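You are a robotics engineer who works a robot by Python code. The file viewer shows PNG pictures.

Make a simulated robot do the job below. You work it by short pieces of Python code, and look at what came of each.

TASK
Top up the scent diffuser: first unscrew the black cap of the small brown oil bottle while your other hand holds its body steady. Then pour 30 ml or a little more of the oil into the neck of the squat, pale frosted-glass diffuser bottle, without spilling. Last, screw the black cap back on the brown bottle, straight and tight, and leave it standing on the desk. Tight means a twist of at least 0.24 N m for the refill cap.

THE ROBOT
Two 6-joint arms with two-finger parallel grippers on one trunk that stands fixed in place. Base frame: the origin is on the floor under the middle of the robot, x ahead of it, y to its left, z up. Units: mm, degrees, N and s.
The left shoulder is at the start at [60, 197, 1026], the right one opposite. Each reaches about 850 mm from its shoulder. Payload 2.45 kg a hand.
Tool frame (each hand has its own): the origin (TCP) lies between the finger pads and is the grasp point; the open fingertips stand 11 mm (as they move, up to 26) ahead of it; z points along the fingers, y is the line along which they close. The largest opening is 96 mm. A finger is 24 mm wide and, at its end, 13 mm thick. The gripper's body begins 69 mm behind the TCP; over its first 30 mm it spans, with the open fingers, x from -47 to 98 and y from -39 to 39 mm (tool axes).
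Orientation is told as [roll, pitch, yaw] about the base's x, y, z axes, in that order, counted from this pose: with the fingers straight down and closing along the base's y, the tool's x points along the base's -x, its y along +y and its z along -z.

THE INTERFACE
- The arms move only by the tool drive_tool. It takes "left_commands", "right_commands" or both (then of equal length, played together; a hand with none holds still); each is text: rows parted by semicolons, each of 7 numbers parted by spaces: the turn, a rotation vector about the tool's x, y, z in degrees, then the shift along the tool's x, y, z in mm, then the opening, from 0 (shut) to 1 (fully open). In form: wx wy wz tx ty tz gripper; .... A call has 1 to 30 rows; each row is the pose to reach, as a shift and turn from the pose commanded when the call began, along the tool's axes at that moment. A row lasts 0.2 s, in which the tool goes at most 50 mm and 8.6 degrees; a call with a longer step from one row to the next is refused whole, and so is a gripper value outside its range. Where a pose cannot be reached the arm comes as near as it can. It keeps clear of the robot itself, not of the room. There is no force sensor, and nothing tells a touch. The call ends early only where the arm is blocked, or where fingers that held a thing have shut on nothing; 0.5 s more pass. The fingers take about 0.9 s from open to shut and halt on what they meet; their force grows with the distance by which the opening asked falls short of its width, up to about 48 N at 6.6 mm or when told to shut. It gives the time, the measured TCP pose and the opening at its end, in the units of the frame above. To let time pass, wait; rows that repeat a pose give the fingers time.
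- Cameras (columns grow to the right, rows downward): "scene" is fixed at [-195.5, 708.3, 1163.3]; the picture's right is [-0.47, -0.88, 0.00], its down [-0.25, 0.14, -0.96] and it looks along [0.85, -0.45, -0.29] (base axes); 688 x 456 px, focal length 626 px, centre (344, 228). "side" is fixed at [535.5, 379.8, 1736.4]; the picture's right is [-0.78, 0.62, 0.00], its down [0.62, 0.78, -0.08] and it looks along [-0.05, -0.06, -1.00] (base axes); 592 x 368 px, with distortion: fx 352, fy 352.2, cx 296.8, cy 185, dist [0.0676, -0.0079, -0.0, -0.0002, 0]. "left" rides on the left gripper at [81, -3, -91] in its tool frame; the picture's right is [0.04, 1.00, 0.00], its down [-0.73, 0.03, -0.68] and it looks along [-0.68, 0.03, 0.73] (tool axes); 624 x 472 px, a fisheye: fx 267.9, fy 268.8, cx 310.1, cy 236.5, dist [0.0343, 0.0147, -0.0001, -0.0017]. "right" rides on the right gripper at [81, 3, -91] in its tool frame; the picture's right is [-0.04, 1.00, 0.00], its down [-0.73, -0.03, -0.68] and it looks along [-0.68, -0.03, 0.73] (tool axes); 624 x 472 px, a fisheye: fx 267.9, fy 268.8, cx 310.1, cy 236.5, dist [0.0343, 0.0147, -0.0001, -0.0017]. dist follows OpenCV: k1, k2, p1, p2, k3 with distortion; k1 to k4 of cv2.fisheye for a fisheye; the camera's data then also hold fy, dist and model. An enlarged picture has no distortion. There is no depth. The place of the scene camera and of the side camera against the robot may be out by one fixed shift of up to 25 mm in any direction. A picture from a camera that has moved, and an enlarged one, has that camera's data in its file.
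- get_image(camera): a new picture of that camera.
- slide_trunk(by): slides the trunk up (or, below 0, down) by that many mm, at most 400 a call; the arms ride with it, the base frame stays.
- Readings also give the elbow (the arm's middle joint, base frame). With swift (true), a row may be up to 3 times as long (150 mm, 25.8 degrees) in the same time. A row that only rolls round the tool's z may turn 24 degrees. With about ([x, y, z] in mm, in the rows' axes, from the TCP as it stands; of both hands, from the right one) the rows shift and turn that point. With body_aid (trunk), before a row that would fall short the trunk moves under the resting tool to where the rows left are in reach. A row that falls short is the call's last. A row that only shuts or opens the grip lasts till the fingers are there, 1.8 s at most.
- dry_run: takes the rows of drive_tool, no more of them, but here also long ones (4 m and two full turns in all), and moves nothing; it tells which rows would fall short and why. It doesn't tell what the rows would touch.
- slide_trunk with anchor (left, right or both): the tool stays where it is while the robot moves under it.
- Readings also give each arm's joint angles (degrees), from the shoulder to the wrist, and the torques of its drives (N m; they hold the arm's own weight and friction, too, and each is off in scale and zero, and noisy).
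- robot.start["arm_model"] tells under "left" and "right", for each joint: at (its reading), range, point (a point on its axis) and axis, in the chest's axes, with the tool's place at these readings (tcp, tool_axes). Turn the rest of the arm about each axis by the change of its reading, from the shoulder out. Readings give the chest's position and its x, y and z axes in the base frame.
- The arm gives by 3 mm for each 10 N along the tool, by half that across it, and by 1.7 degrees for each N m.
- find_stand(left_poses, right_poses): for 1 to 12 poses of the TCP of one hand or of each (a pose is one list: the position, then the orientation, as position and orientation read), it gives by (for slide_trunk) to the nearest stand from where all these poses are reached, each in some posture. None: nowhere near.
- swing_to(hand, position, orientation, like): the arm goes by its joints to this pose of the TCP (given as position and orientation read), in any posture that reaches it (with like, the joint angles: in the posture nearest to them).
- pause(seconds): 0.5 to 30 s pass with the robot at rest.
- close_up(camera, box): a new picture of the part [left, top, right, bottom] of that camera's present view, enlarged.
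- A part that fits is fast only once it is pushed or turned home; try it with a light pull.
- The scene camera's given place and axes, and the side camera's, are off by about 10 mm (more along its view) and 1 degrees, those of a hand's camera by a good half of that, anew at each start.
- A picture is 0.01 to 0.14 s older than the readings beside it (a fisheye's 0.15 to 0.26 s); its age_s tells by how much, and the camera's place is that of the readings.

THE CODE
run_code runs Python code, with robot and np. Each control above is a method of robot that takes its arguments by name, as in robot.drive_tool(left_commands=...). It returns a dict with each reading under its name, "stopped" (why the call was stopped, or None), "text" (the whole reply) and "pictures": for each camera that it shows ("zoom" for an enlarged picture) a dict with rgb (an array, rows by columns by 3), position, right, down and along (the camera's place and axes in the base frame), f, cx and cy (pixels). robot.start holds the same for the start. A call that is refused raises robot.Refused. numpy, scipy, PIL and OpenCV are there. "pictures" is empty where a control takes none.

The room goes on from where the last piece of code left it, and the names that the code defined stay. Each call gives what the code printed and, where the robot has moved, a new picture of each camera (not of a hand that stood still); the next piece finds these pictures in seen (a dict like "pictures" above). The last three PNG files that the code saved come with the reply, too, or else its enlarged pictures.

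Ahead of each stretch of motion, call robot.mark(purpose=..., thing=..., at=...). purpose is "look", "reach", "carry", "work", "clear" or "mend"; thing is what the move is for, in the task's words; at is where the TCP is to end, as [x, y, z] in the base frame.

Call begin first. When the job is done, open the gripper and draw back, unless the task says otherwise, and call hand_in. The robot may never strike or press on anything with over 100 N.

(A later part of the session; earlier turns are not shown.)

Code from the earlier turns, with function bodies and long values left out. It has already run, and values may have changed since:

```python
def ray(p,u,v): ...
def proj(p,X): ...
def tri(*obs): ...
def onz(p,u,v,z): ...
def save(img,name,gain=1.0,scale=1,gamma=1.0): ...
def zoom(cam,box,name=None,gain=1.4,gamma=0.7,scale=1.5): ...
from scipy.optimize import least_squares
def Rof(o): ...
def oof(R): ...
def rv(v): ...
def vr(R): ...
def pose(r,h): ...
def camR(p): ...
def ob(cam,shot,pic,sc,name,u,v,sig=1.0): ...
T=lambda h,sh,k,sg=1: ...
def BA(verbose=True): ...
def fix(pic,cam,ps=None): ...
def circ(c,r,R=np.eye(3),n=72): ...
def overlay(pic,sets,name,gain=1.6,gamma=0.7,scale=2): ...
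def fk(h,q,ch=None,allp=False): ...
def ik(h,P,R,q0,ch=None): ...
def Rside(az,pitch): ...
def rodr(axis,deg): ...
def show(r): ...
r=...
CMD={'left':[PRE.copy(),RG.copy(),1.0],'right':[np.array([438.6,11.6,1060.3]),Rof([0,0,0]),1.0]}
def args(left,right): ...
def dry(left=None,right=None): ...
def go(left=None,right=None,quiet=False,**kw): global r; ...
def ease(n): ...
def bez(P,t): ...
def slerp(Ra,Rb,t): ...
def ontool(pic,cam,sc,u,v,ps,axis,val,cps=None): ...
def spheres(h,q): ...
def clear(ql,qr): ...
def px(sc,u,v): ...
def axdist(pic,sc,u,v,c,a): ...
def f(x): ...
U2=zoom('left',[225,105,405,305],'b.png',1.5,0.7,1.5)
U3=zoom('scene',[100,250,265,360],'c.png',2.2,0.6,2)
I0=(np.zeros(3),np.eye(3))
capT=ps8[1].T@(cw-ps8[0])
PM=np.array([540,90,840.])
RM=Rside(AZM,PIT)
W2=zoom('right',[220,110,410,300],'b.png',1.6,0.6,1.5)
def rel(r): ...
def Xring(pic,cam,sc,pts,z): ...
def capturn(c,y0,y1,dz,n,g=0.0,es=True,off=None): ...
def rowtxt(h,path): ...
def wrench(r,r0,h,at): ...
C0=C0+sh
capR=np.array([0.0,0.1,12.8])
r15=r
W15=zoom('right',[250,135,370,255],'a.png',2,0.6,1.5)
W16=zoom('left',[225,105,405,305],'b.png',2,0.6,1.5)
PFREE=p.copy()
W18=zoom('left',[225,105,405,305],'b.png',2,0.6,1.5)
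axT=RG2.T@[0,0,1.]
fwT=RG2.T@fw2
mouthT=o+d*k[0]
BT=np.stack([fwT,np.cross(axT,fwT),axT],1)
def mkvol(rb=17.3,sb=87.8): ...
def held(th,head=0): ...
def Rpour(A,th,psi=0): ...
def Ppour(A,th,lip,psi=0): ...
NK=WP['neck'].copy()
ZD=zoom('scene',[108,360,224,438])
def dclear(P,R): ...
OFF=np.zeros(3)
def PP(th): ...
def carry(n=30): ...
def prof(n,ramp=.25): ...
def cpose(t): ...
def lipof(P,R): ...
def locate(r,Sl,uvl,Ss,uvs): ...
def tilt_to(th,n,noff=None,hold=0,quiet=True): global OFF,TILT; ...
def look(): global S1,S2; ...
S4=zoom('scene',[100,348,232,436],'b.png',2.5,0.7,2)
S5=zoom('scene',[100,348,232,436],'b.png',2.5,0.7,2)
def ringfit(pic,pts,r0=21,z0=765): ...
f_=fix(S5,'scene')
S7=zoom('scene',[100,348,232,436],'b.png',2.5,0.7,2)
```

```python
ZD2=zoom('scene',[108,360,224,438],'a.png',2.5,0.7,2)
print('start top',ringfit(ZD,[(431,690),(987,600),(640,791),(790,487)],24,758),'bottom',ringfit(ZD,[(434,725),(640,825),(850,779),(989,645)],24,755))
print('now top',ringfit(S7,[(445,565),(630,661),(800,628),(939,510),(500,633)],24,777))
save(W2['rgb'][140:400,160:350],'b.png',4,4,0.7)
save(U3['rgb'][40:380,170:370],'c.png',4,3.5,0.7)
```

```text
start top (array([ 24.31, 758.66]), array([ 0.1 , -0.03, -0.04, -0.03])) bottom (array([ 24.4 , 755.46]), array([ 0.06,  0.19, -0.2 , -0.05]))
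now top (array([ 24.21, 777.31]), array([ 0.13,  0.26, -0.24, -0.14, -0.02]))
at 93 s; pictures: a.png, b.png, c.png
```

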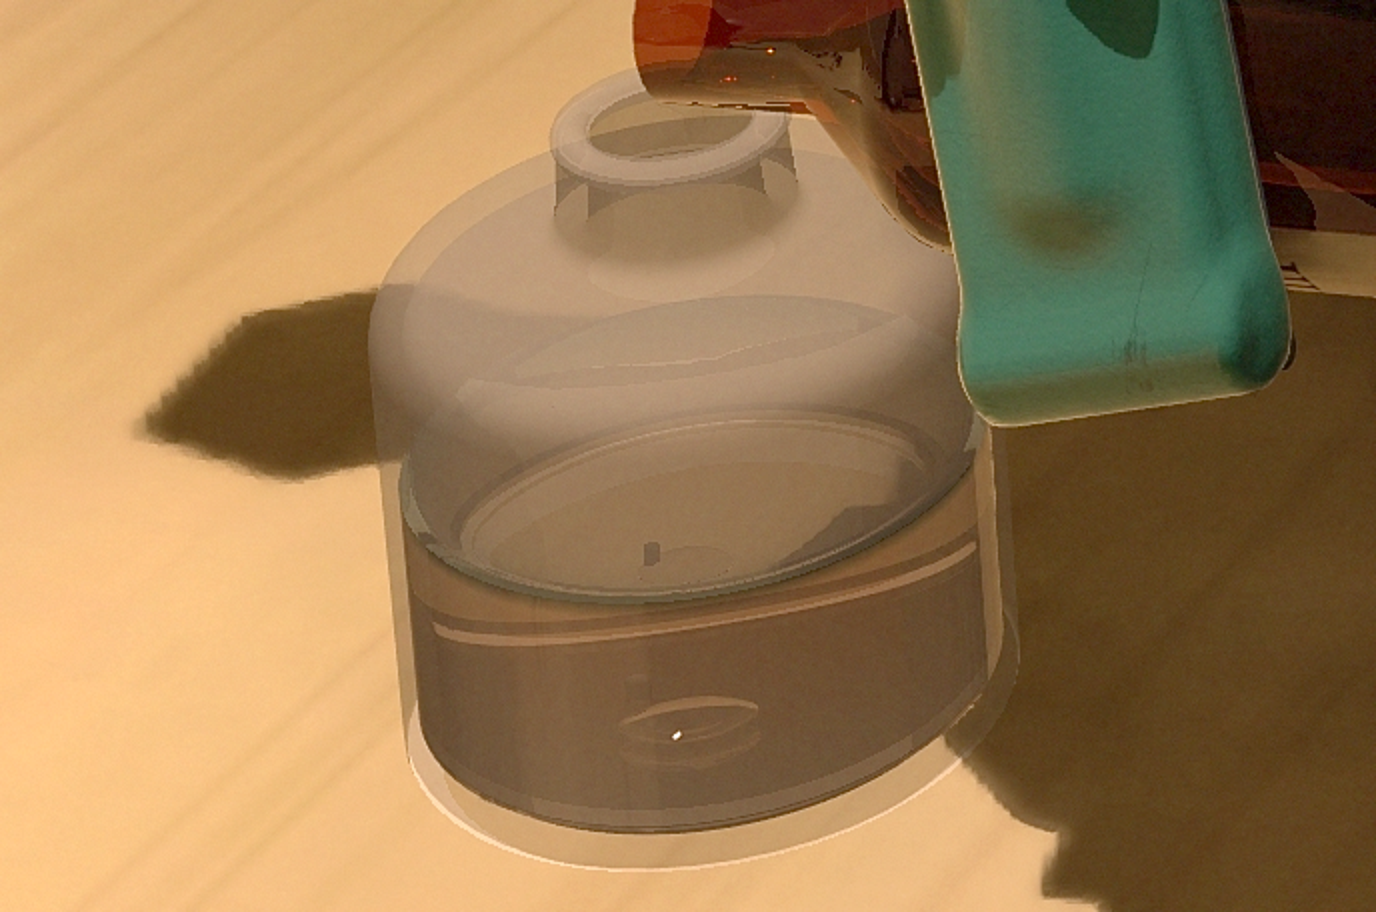

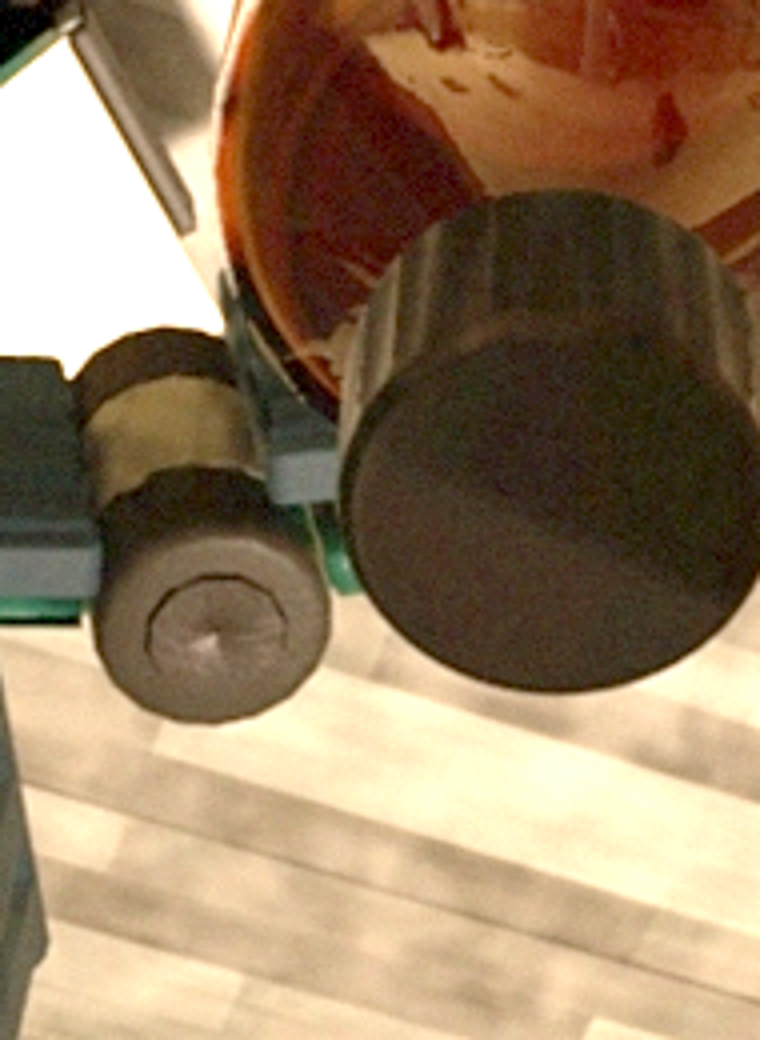

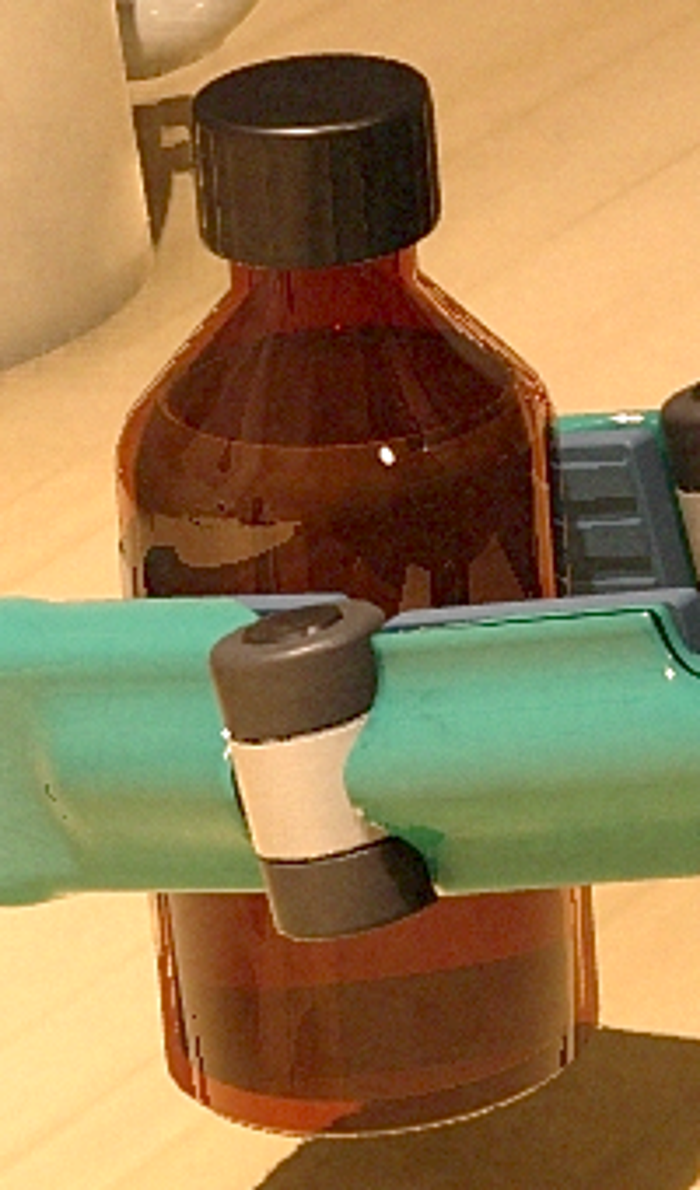

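```python
print(ringfit(ZD2,[(402,490),(620,603),(800,575),(978,440)],24,777))
robot.mark(purpose='work',thing='oil into the neck of the diffuser bottle',at=PP(60)[0].tolist())
tilt_to(60,14,OFF+[0,0,3.5]);look()
```

```text
(array([ 25.16, 777.95]), array([ 0.11, -0.04,  0.08, -0.15]))
t 96.4 off [ 0.24  0.55 -0.28] tilt 60.3 w 35.0
at 96 s; pictures: scene, left, side, a.png, b.png
```

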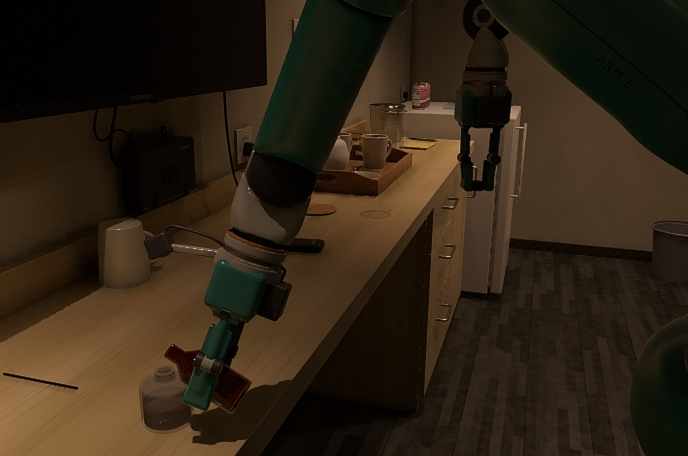

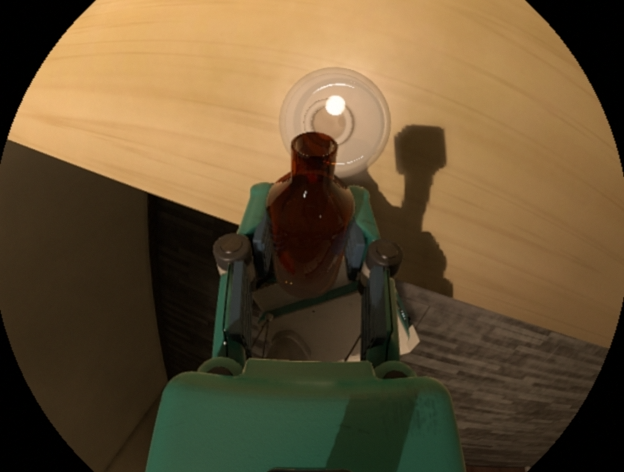

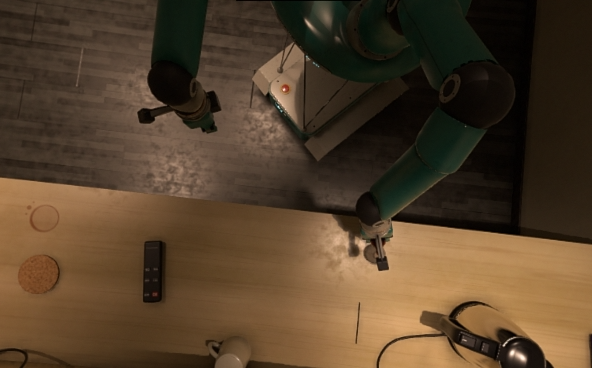

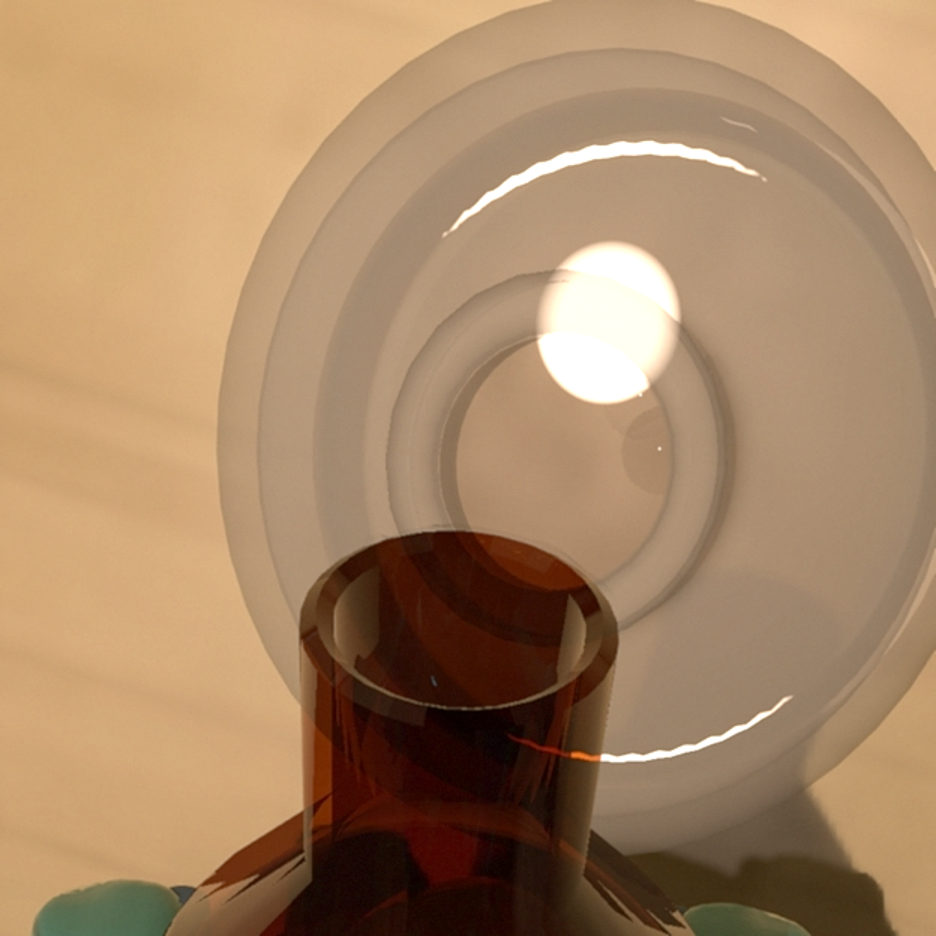

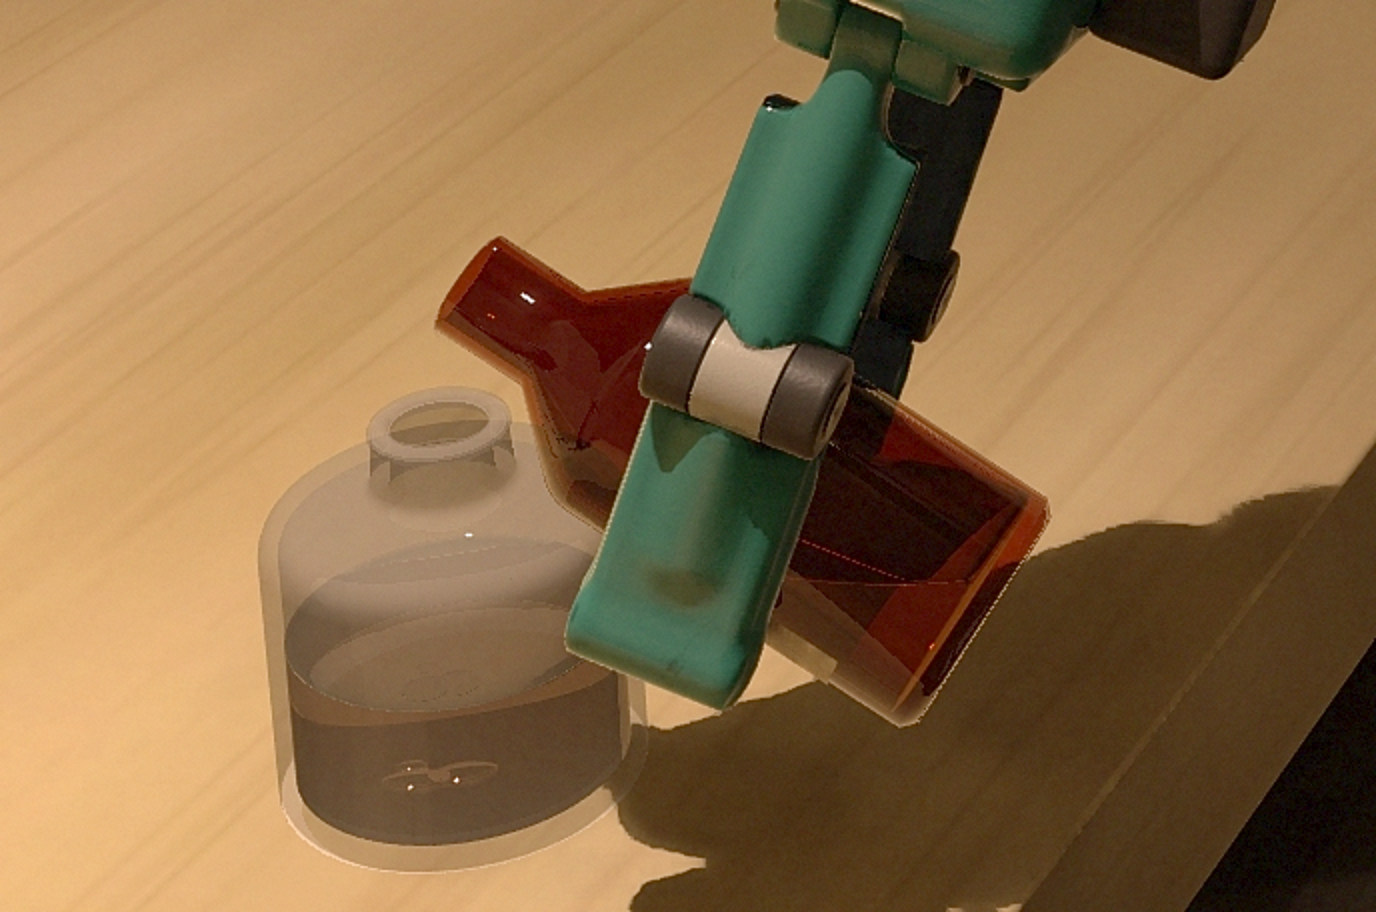

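```python
dense=[(*PP(th),0.0) for th in np.linspace(60,48,60)]+[cpose(t) for t in np.linspace(1,0,900)[1:]]
cum=np.r_[0,np.cumsum([np.hypot(np.linalg.norm(a_[0]-b_[0])/4.5,np.linalg.norm(vr(a_[1]@b_[1].T))) for a_,b_ in zip(dense,dense[1:])])]
L=[dense[min(len(dense)-1,np.searchsorted(cum,t*cum[-1]))] for t in prof(30,.2)];L[-1]=(PM,RM,0.0)
def check(L):
    ql=np.array(r['left_joint angles']);qr=np.array(r['right_joint angles']);last=CMD['left'];Q=[]
    for l in L:
        q_,e=ik('left',l[0],l[1],ql);Q.append(np.r_[q_,e,min(clear(q_,qr)[::3]),dclear(l[0],l[1]),np.linalg.norm(vr(l[1]@last[1].T)),np.abs(q_-ql).max()]);last=l;ql=q_
    Q=np.array(Q);print(Q.min(0),Q.max(0),sep='\n');return Q
Q=check(L)
assert Q[:,6].max()<170 and Q[:,7].max()<.2 and Q[:,9].min()>3 and Q[:,8].min()>30
robot.mark(purpose='carry',thing='small brown oil bottle',at=PM.tolist())
go(L);r20=r;print(rel(r))
T1=zoom('right',[240,100,380,240],'a.png',2,0.6,1.5)
T2=zoom('left',[225,105,405,305],'b.png',2,0.6,1.5)
T3=zoom('scene',[108,360,224,438],'c.png',2.5,0.7,2)
```

```text
[  6.75  26.16   0.   108.48 -25.2  -99.32  77.63   0.    67.     3.3    0.1    0.05]
[ 38.15  57.34   0.   145.93 107.42 -33.25 166.98   0.   252.    73.6    6.27  15.6 ]
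t 102.6 stopped None
left [540.5, 88.5, 840.7] [-0.1, 78.1, 154.8] w 35.0 q [6.6, 57.4, 0.0, 132.9, -25.2, -79.8, 156.1] tq [-4.84, -10.72, 0.24, -1.35, -0.9, -1.33, -0.03]
right [541.3, 89.6, 954.5] [0.2, -0.3, 157.9] w 20.9 q [-33.6, 60.0, 0.0, 56.1, -16.9, 76.1, -118.3] tq [-4.87, -18.38, -0.69, -5.4, 0.03, -0.24, -0.02]
chest [1.2, -0.2, 1023.8]
left off [ 0.5 -1.5  0.7] [-0.02 -0.1  -0.1 ]
right off [-1.71 -0.01  2.63] [-0.07  0.35 -0.1 ]
[-0.02  1.14 60.43]
at 103 s; pictures: scene, left, side, a.png, b.png, c.png
```

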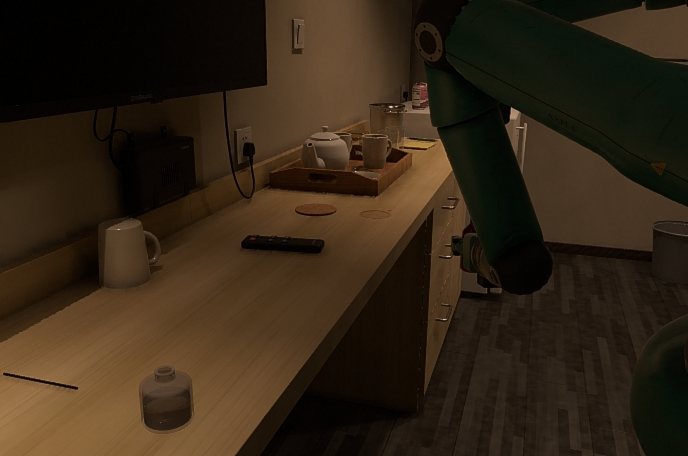

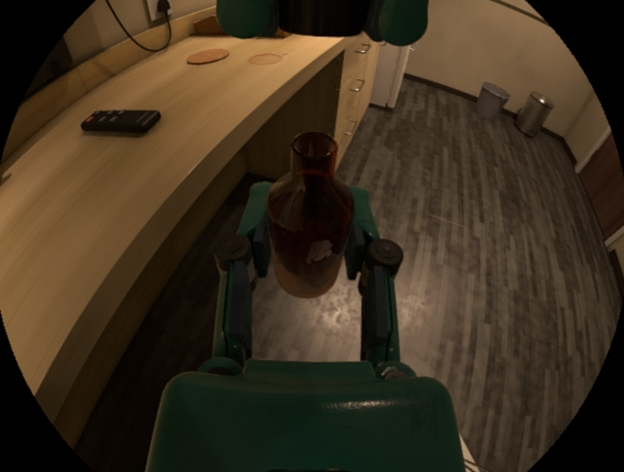

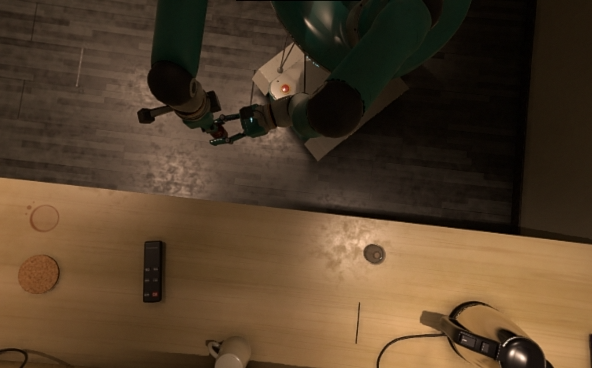

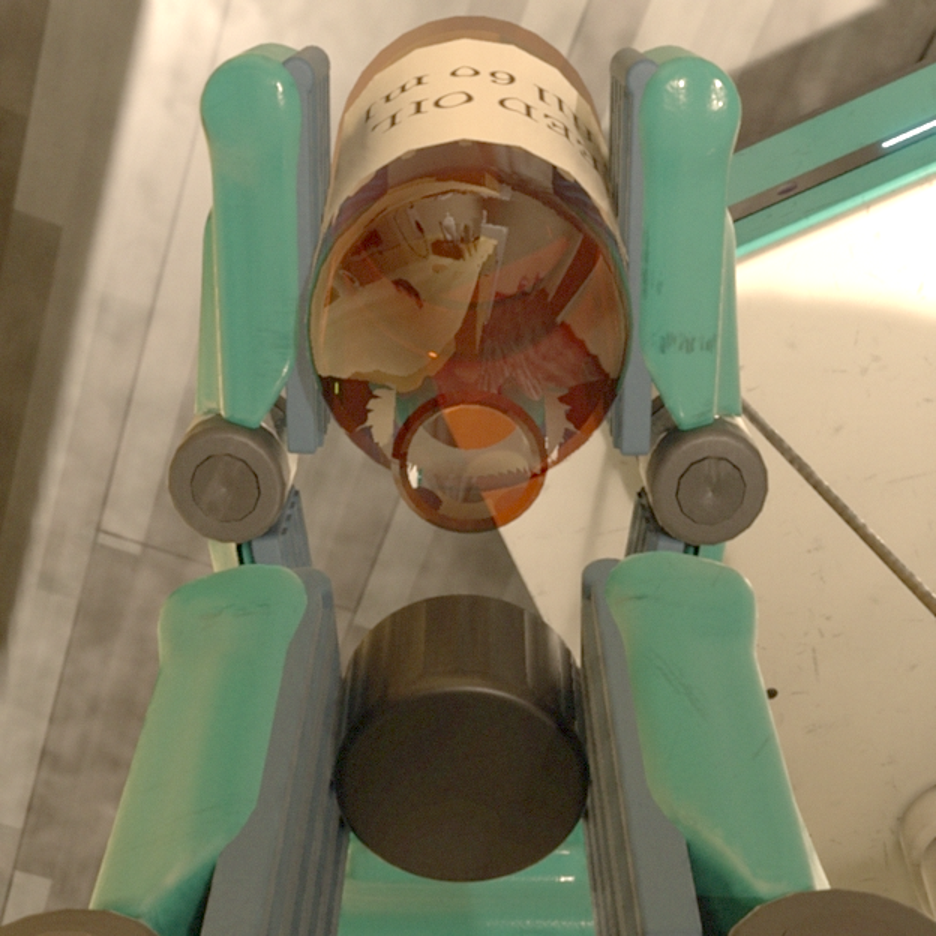

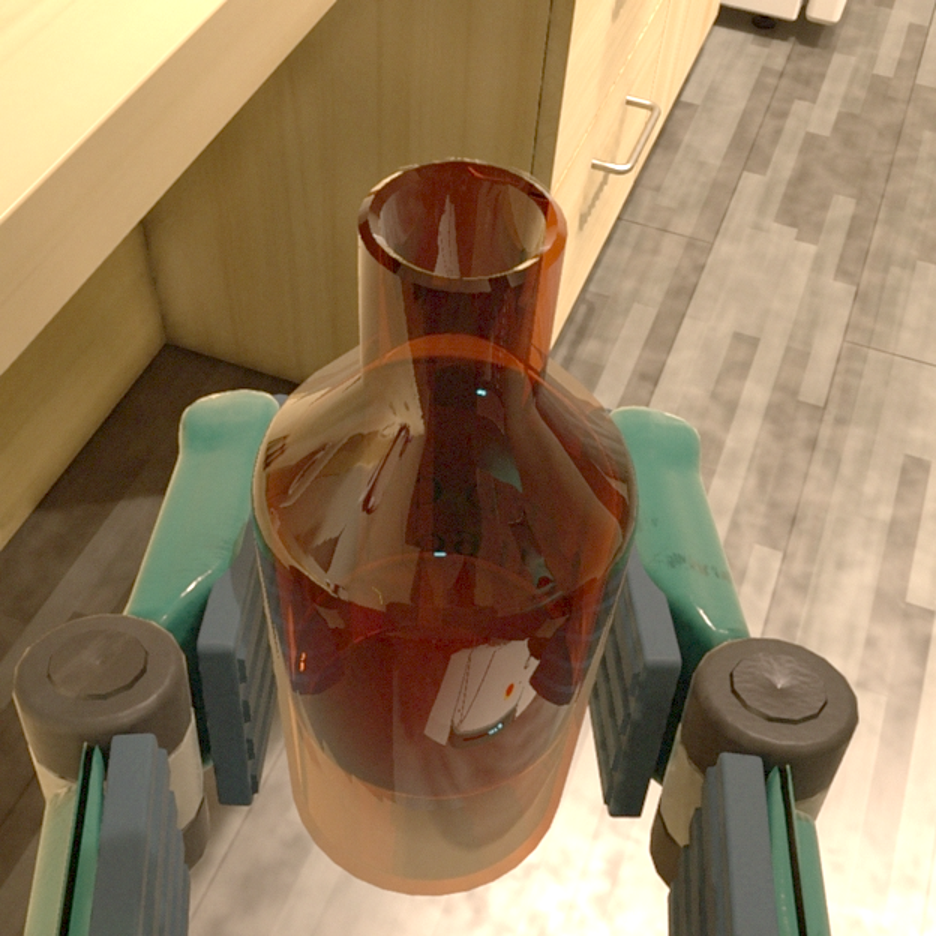

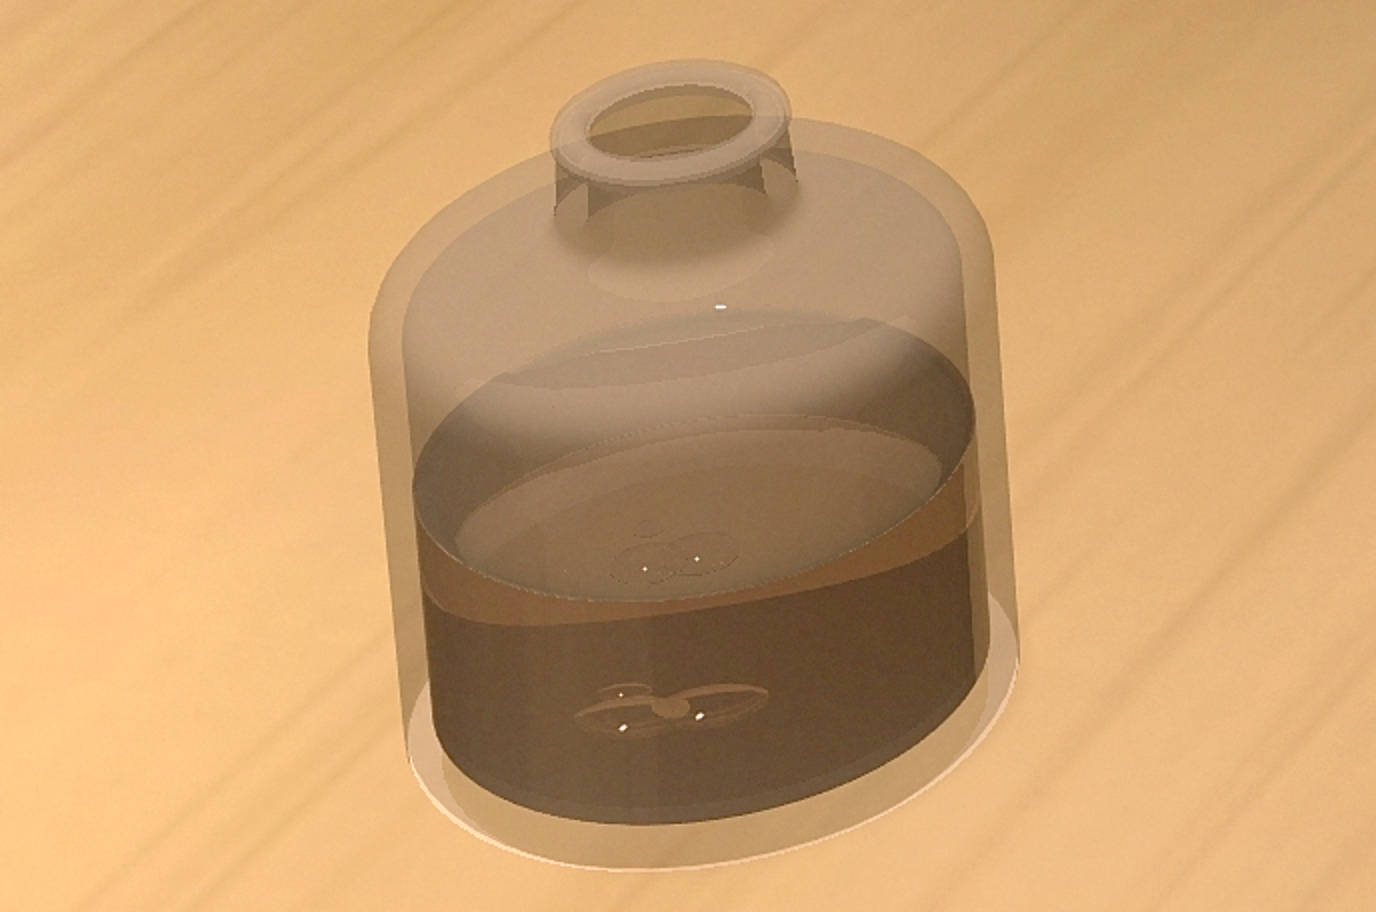

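```python
x,_=ringfit(T3,[(413,490),(620,601),(800,571),(975,420),(760,311)],24,777);print(x,'ml added',np.pi*24.15**2*(x[1]-758.66)/1000)
o,d=ray(fix(T2,'left',I0),*px(1.5,430,799))
for s0 in(58,60,62,64,66):
    c_=mouthT-s0*axT;X=o+d*((c_-o)@axT)/(d@axT);print(s0,np.linalg.norm(X-c_).round(1),'ml gone',round(np.pi*17.1**2*(s0-24.9)/1000,1))
p,R,g=CMD['right'];PH=PFREE+[-0.3,0,7]
robot.mark(purpose='carry',thing='black cap',at=(PFREE-[0,0,4]).tolist())
go(right=[(p+(PH-p)*t,R,0.0) for t in ease(6)]);r21=r;print(rel(r))
T4=zoom('right',[250,135,370,255],'a.png',2,0.6,1.5)
T5=zoom('left',[225,65,405,265],'b.png',2,0.6,1.5)
```

```text
[ 24.11 777.47] ml added 34.46692643325902
58 19.1 ml gone 30.4
60 18.1 ml gone 32.2
62 17.1 ml gone 34.1
64 16.1 ml gone 35.9
66 15.1 ml gone 37.8
t 104.1 stopped None
left [540.6, 88.9, 840.6] [-0.1, 78.1, 154.9] w 35.0 q [6.6, 57.4, 0.0, 132.9, -25.2, -79.9, 156.1] tq [-4.88, -10.8, 0.31, -0.95, -0.76, -1.27, 0.02]
right [543.3, 87.9, 919.5] [0.2, -0.3, 157.8] w 20.9 q [-32.5, 61.4, 0.0, 59.7, -17.6, 71.1, -117.8] tq [-4.85, -18.86, -0.76, -6.05, 0.0, -0.21, -0.03]
chest [1.2, -0.2, 1023.8]
left off [ 0.6 -1.1  0.6] [-0.02 -0.1  -0.  ]
right off [ 0.59 -1.71  0.63] [-0.07  0.35 -0.2 ]
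[ 1.88 -0.96 25.53]
at 104 s; pictures: scene, right, side, a.png, b.png
```

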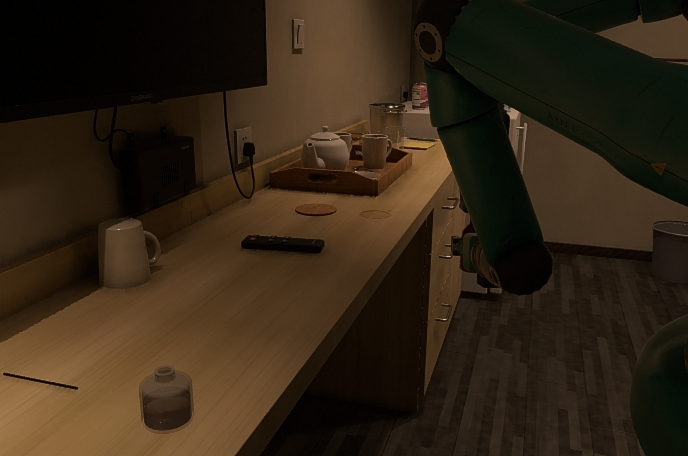

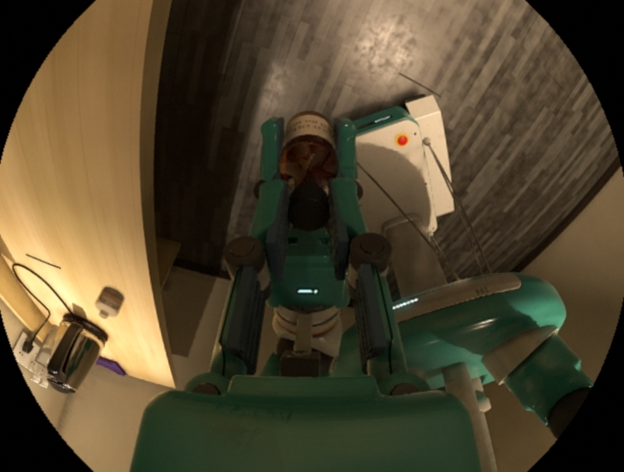

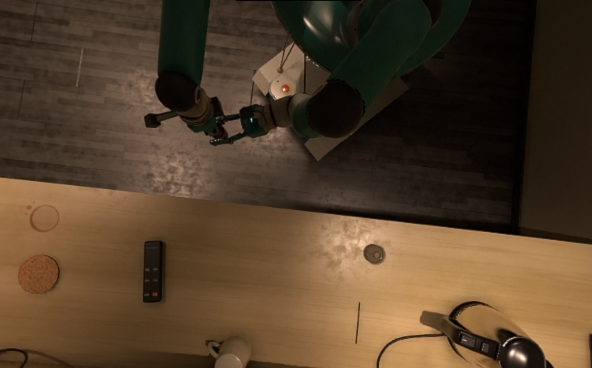

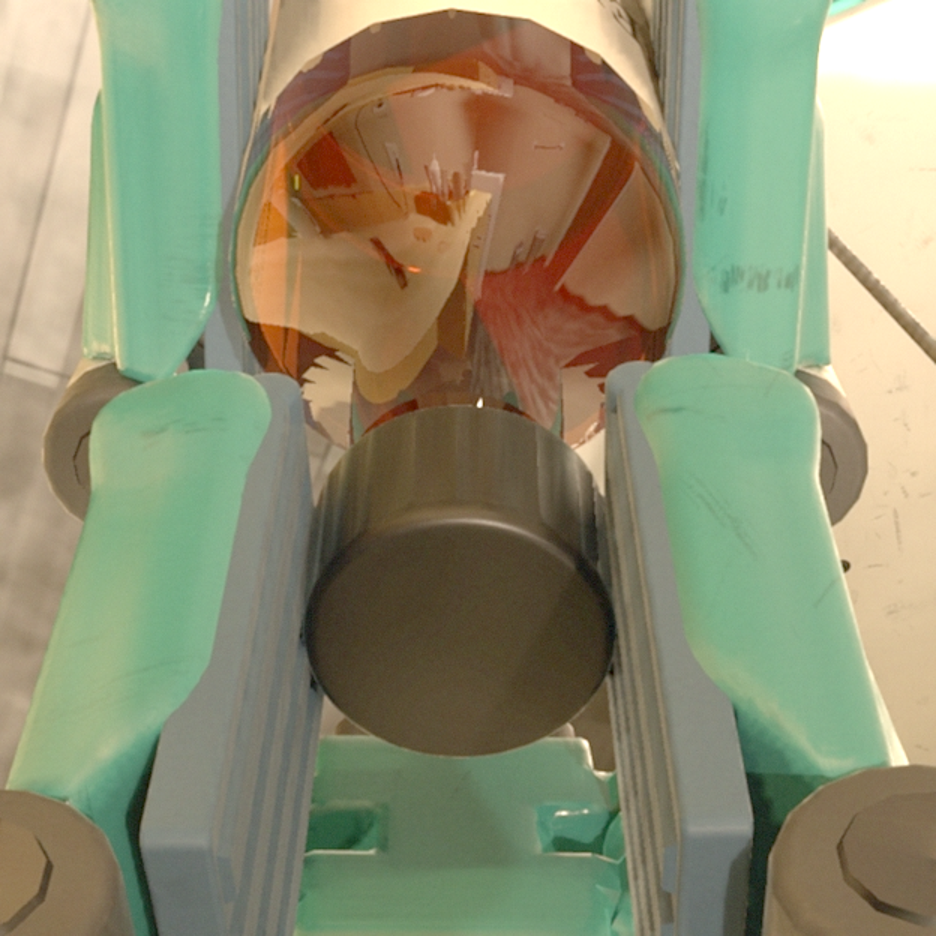

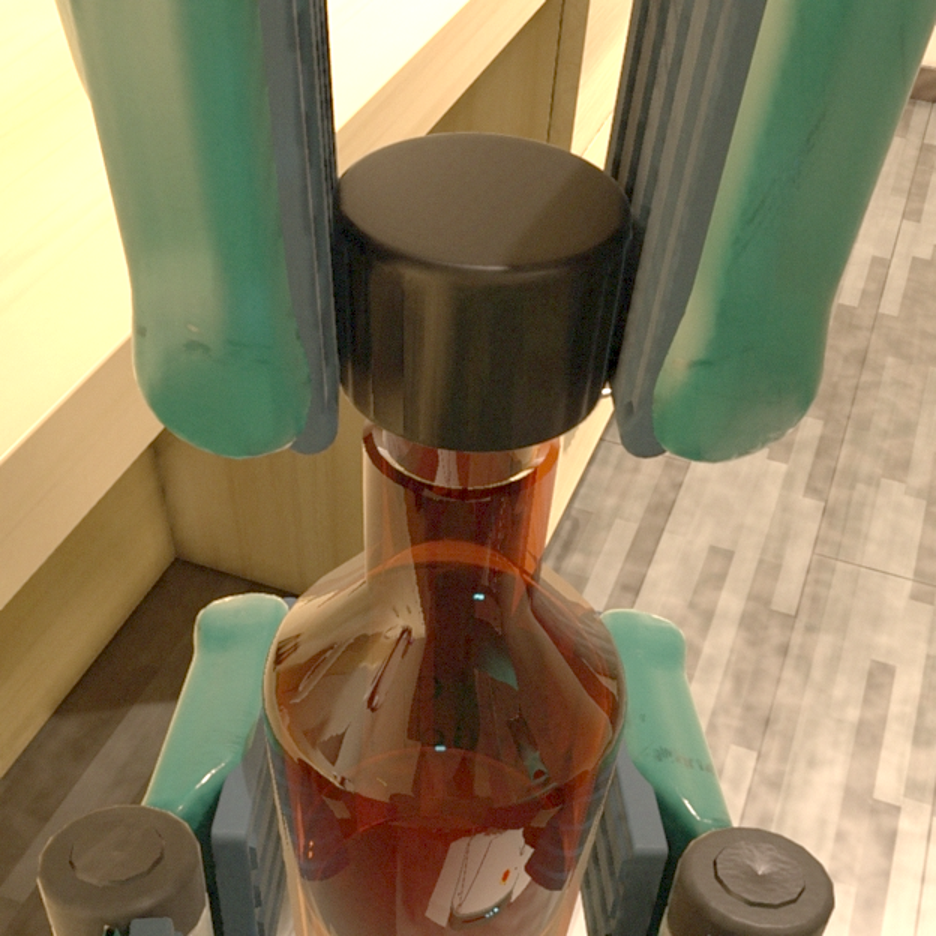

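```python
def capfit(pic,c,l,rr,rad=10.15):
    f_=fix(pic,'left',I0);o,d=ray(f_,*px(1.5,*c));a_=np.arccos(ray(f_,*px(1.5,*l))[1]@ray(f_,*px(1.5,*rr))[1])/2
    return BT.T@(o+d*rad/np.sin(a_)-capT),[BT.T@(o+d*((capT+axT*h-o)@axT)/(d@axT)-capT) for h in(0,6,7,13,14)]
print('seated',capfit(U2,(462,196),(326,200),(599,207))[0])
print('freed',capfit(W16,(459,94),(313,100),(605,106)))
print('now',capfit(T5,(484,199),(334,205),(634,215)))
def solve(rr,Pl,uvl,Pr,uvr,feat):
    pl,pr=pose(rr,'left'),pose(rr,'right')
    def f(x):
        o,d=ray(fix(Pl,'left',pl),*px(1.5,*uvl));o2,d2=ray(fix(Pr,'right',(pr[0]+x,pr[1])),*px(1.5,*uvr))
        return np.r_[np.cross(pr[0]+x+pr[1]@capR-o,d),np.cross(pl[0]+pl[1]@feat-o2,d2)]
    q=least_squares(f,np.zeros(3));v=pr[0]+q.x+pr[1]@capR-(pl[0]+pl[1]@capT);return v,BT.T@pl[1].T@v,np.linalg.norm(q.fun)
for z in(11.5,12.5,13.5): print(z,Xring(T4,'right',1.5,[(305,632),(615,622),(462,756),(360,724),(565,718)],z))
capR=np.array([0.3,0.1,12.3])
print(solve(r21,T5,(484,199),T4,(456.5,397),mouthT+7.8*fwT-0.7*axT))
```

```text
seated [ 1.27 -0.12 -1.59]
freed (array([2.17, 0.51, 5.83]), [array([12.29,  0.27, -0.  ]), array([1.88, 0.51, 6.  ]), array([0.15, 0.56, 7.  ]), array([-10.26,   0.8 ,  13.  ]), array([-11.99,   0.84,  14.  ])])
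now (array([ 2.28, -0.82, 14.03]), [array([32.24, -2.06,  0.  ]), array([19.43, -1.53,  6.  ]), array([17.29, -1.44,  7.  ]), array([ 4.48, -0.91, 13.  ]), array([ 2.34, -0.83, 14.  ])])
11.5 (array([0.99, 0.06]), np.float64(9.792539361551281))
12.5 (array([0.19, 0.02]), np.float64(9.89233967552804))
13.5 (array([-0.6 , -0.02]), np.float64(9.992139989504794))
(array([ 0.77, -1.06, 14.55]), array([ 1.17, -0.63, 14.55]), np.float64(0.20719749176871383))
at 104 s; pictures: none, as the robot has not moved
```

```python
p,R,g=CMD['right'];dx=np.array([-0.8,1.0,0])
go(right=[(p+dx*a_-[0,0,z],R,0.0) for a_,z in((.6,1),(1,3.5),(1,6.5),(1,9.3),(1,11.2),(1,12))]);r22=r;print(rel(r))
print('force exerted R',wrench(r,r21,'right',C0),'L',wrench(r,r21,'left',C0))
T6=zoom('right',[250,135,370,255],'a.png',2,0.6,1.5)
T7=zoom('left',[225,105,405,305],'b.png',2,0.6,1.5)
```

```text
t 105.5 stopped None
left [539.8, 89.6, 837.3] [0.1, 77.8, 155.1] w 35.0 q [6.7, 57.7, 0.0, 132.7, -25.1, -79.6, 156.0] tq [-6.14, -13.7, 0.05, -3.6, -1.64, -2.91, 0.06]
right [541.7, 90.0, 911.7] [-0.1, 0.0, 157.8] w 20.9 q [-32.6, 61.5, 0.0, 61.0, -18.0, 69.4, -117.1] tq [-4.08, -12.66, -0.08, -2.54, 0.1, -0.23, 0.08]
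chest [1.2, -0.3, 1023.8]
left off [-0.2 -0.4 -2.7] [0.07 0.19 0.  ]
right off [-0.21 -0.61  4.83] [ 0.09 -0.04 -0.2 ]
[ 0.81  0.52 21.04]
force exerted R [ -0.5    0.72 -11.31  -0.08] L [ 4.01  0.55  8.22 -0.57]
at 106 s; pictures: scene, right, side, a.png, b.png
```

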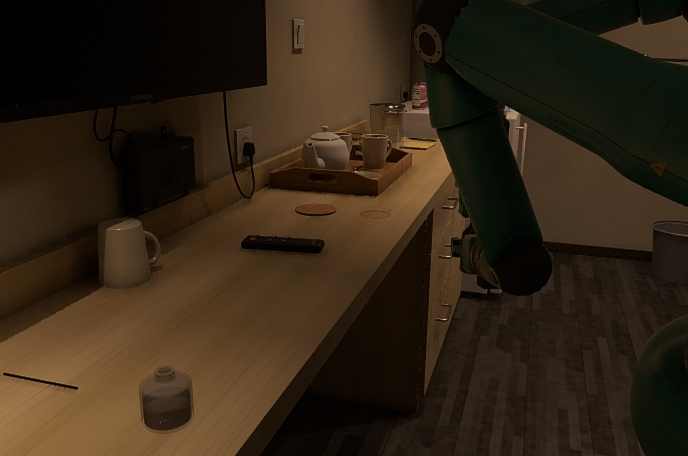

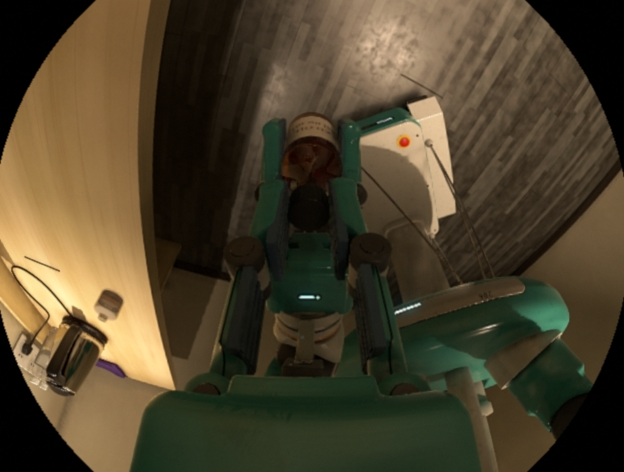

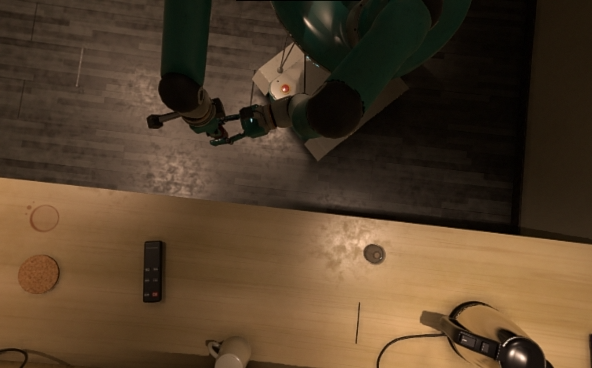

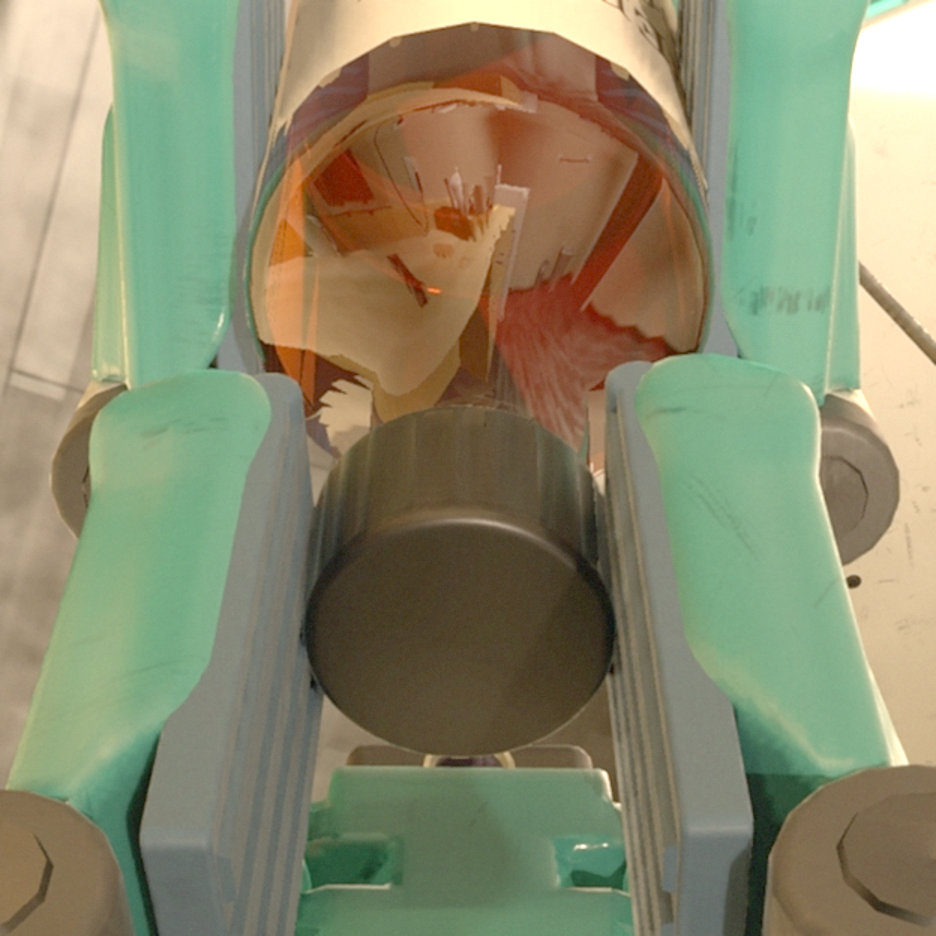

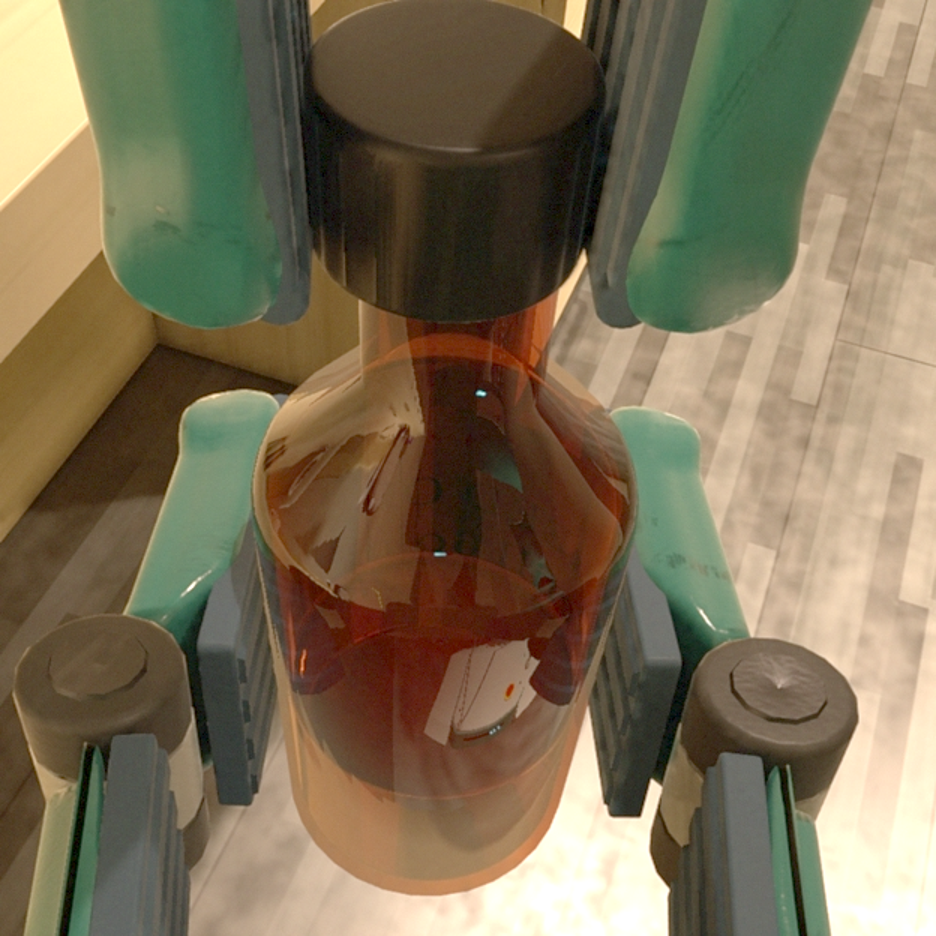

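```python
def capat(pic,c,hs):
    o,d=ray(fix(pic,'left',I0),*px(1.5,*c));return [BT.T@(o+d*((capT+axT*h-o)@axT)/(d@axT)-capT) for h in hs]
print(capat(U2,(462,196),[0]),capat(T7,(456,76),[8.5,9,9.2,9.5,10]),capfit(T7,(456,76),(305,82),(607,88))[0])
def mouthoff(pic,c):
    o,d=ray(fix(pic,'left',I0),*px(1.5,*c));return BT.T@(o+d*((mouthT-o)@axT)/(d@axT)-capT)
print('mouth',mouthoff(W18,(461.5,222)),mouthoff(T2,(463,221)))
# label vertex as a mark on the bottle, taken from the hover pose
pl,pr=pose(r21,'left'),pose(r21,'right');v=solve(r21,T5,(484,199),T4,(456.5,397),mouthT+7.8*fwT-0.7*axT)[0]
prp=pl[0]+pl[1]@capT+v-pr[1]@capR
o,d=ray(fix(T4,'right',(prp,pr[1])),*px(1.5,452,10));o=pl[1].T@(o-pl[0]);d=pl[1].T@d
lab=o+d*((capT+18.8*fwT-o)@fwT)/(d@fwT);print('label',BT.T@(lab-capT))
print('now',solve(r22,T7,(456,76),T6,(475,22),lab));print('freed',solve(r15,W16,(459,94),W15,(461,44),lab))
```

```text
[array([-1.06, -0.05, -0.  ])] [array([-0.3 ,  0.83,  8.5 ]), array([-1.19,  0.85,  9.  ]), array([-1.55,  0.86,  9.2 ]), array([-2.09,  0.87,  9.5 ]), array([-2.98,  0.89, 10.  ])] [0.67 0.81 7.96]
mouth [-0.16 -0.16 -2.82] [-0.03 -0.27 -2.82]
label [ 18.8    0.27 -42.35]
now (array([-0.25,  1.04,  8.72]), array([-0.7 ,  0.83,  8.72]), np.float64(0.014027700619674675))
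freed (array([ 0.52, -0.04,  6.81]), array([0.46, 0.15, 6.82]), np.float64(0.5584959332819891))
at 106 s; pictures: none, as the robot has not moved
```

```python
p,R,g=CMD['right'];dx=np.array([0,-0.9,0])
robot.mark(purpose='carry',thing='black cap',at=(p+dx).tolist())
go(right=[(p+dx*a_+[0,0,z],R,0.0) for a_,z in((.3,2.5),(.8,4.5),(1,4.5))]);r23=r;print(rel(r))
print('force exerted R',wrench(r,r21,'right',C0),'L',wrench(r,r21,'left',C0))
T6=zoom('right',[250,135,370,255],'a.png',2,0.6,1.5)
T7=zoom('left',[225,105,405,305],'b.png',2,0.6,1.5)
```

```text
t 106.3 stopped None
left [540.8, 89.0, 838.5] [-0.3, 78.0, 154.6] w 35.0 q [6.6, 57.5, 0.0, 132.7, -25.1, -79.6, 156.1] tq [-5.73, -13.06, -0.05, -2.33, -0.98, -2.12, 0.14]
right [542.5, 90.2, 915.1] [-0.1, -0.1, 157.9] w 20.9 q [-32.6, 61.5, 0.0, 60.6, -17.8, 69.8, -117.3] tq [-3.66, -15.58, -0.66, -4.08, 0.14, 0.03, -0.01]
chest [1.2, -0.3, 1023.8]
left off [ 0.8 -1.  -1.5] [ 0.06 -0.03 -0.11]
right off [0.59 0.49 3.73] [ 0.13  0.06 -0.1 ]
[ 0.81  1.31 23.23]
force exerted R [-1.02 -0.33 -6.08 -0.03] L [ 2.86 -0.59  4.12  0.05]
at 106 s; pictures: scene, side, a.png, b.png
```

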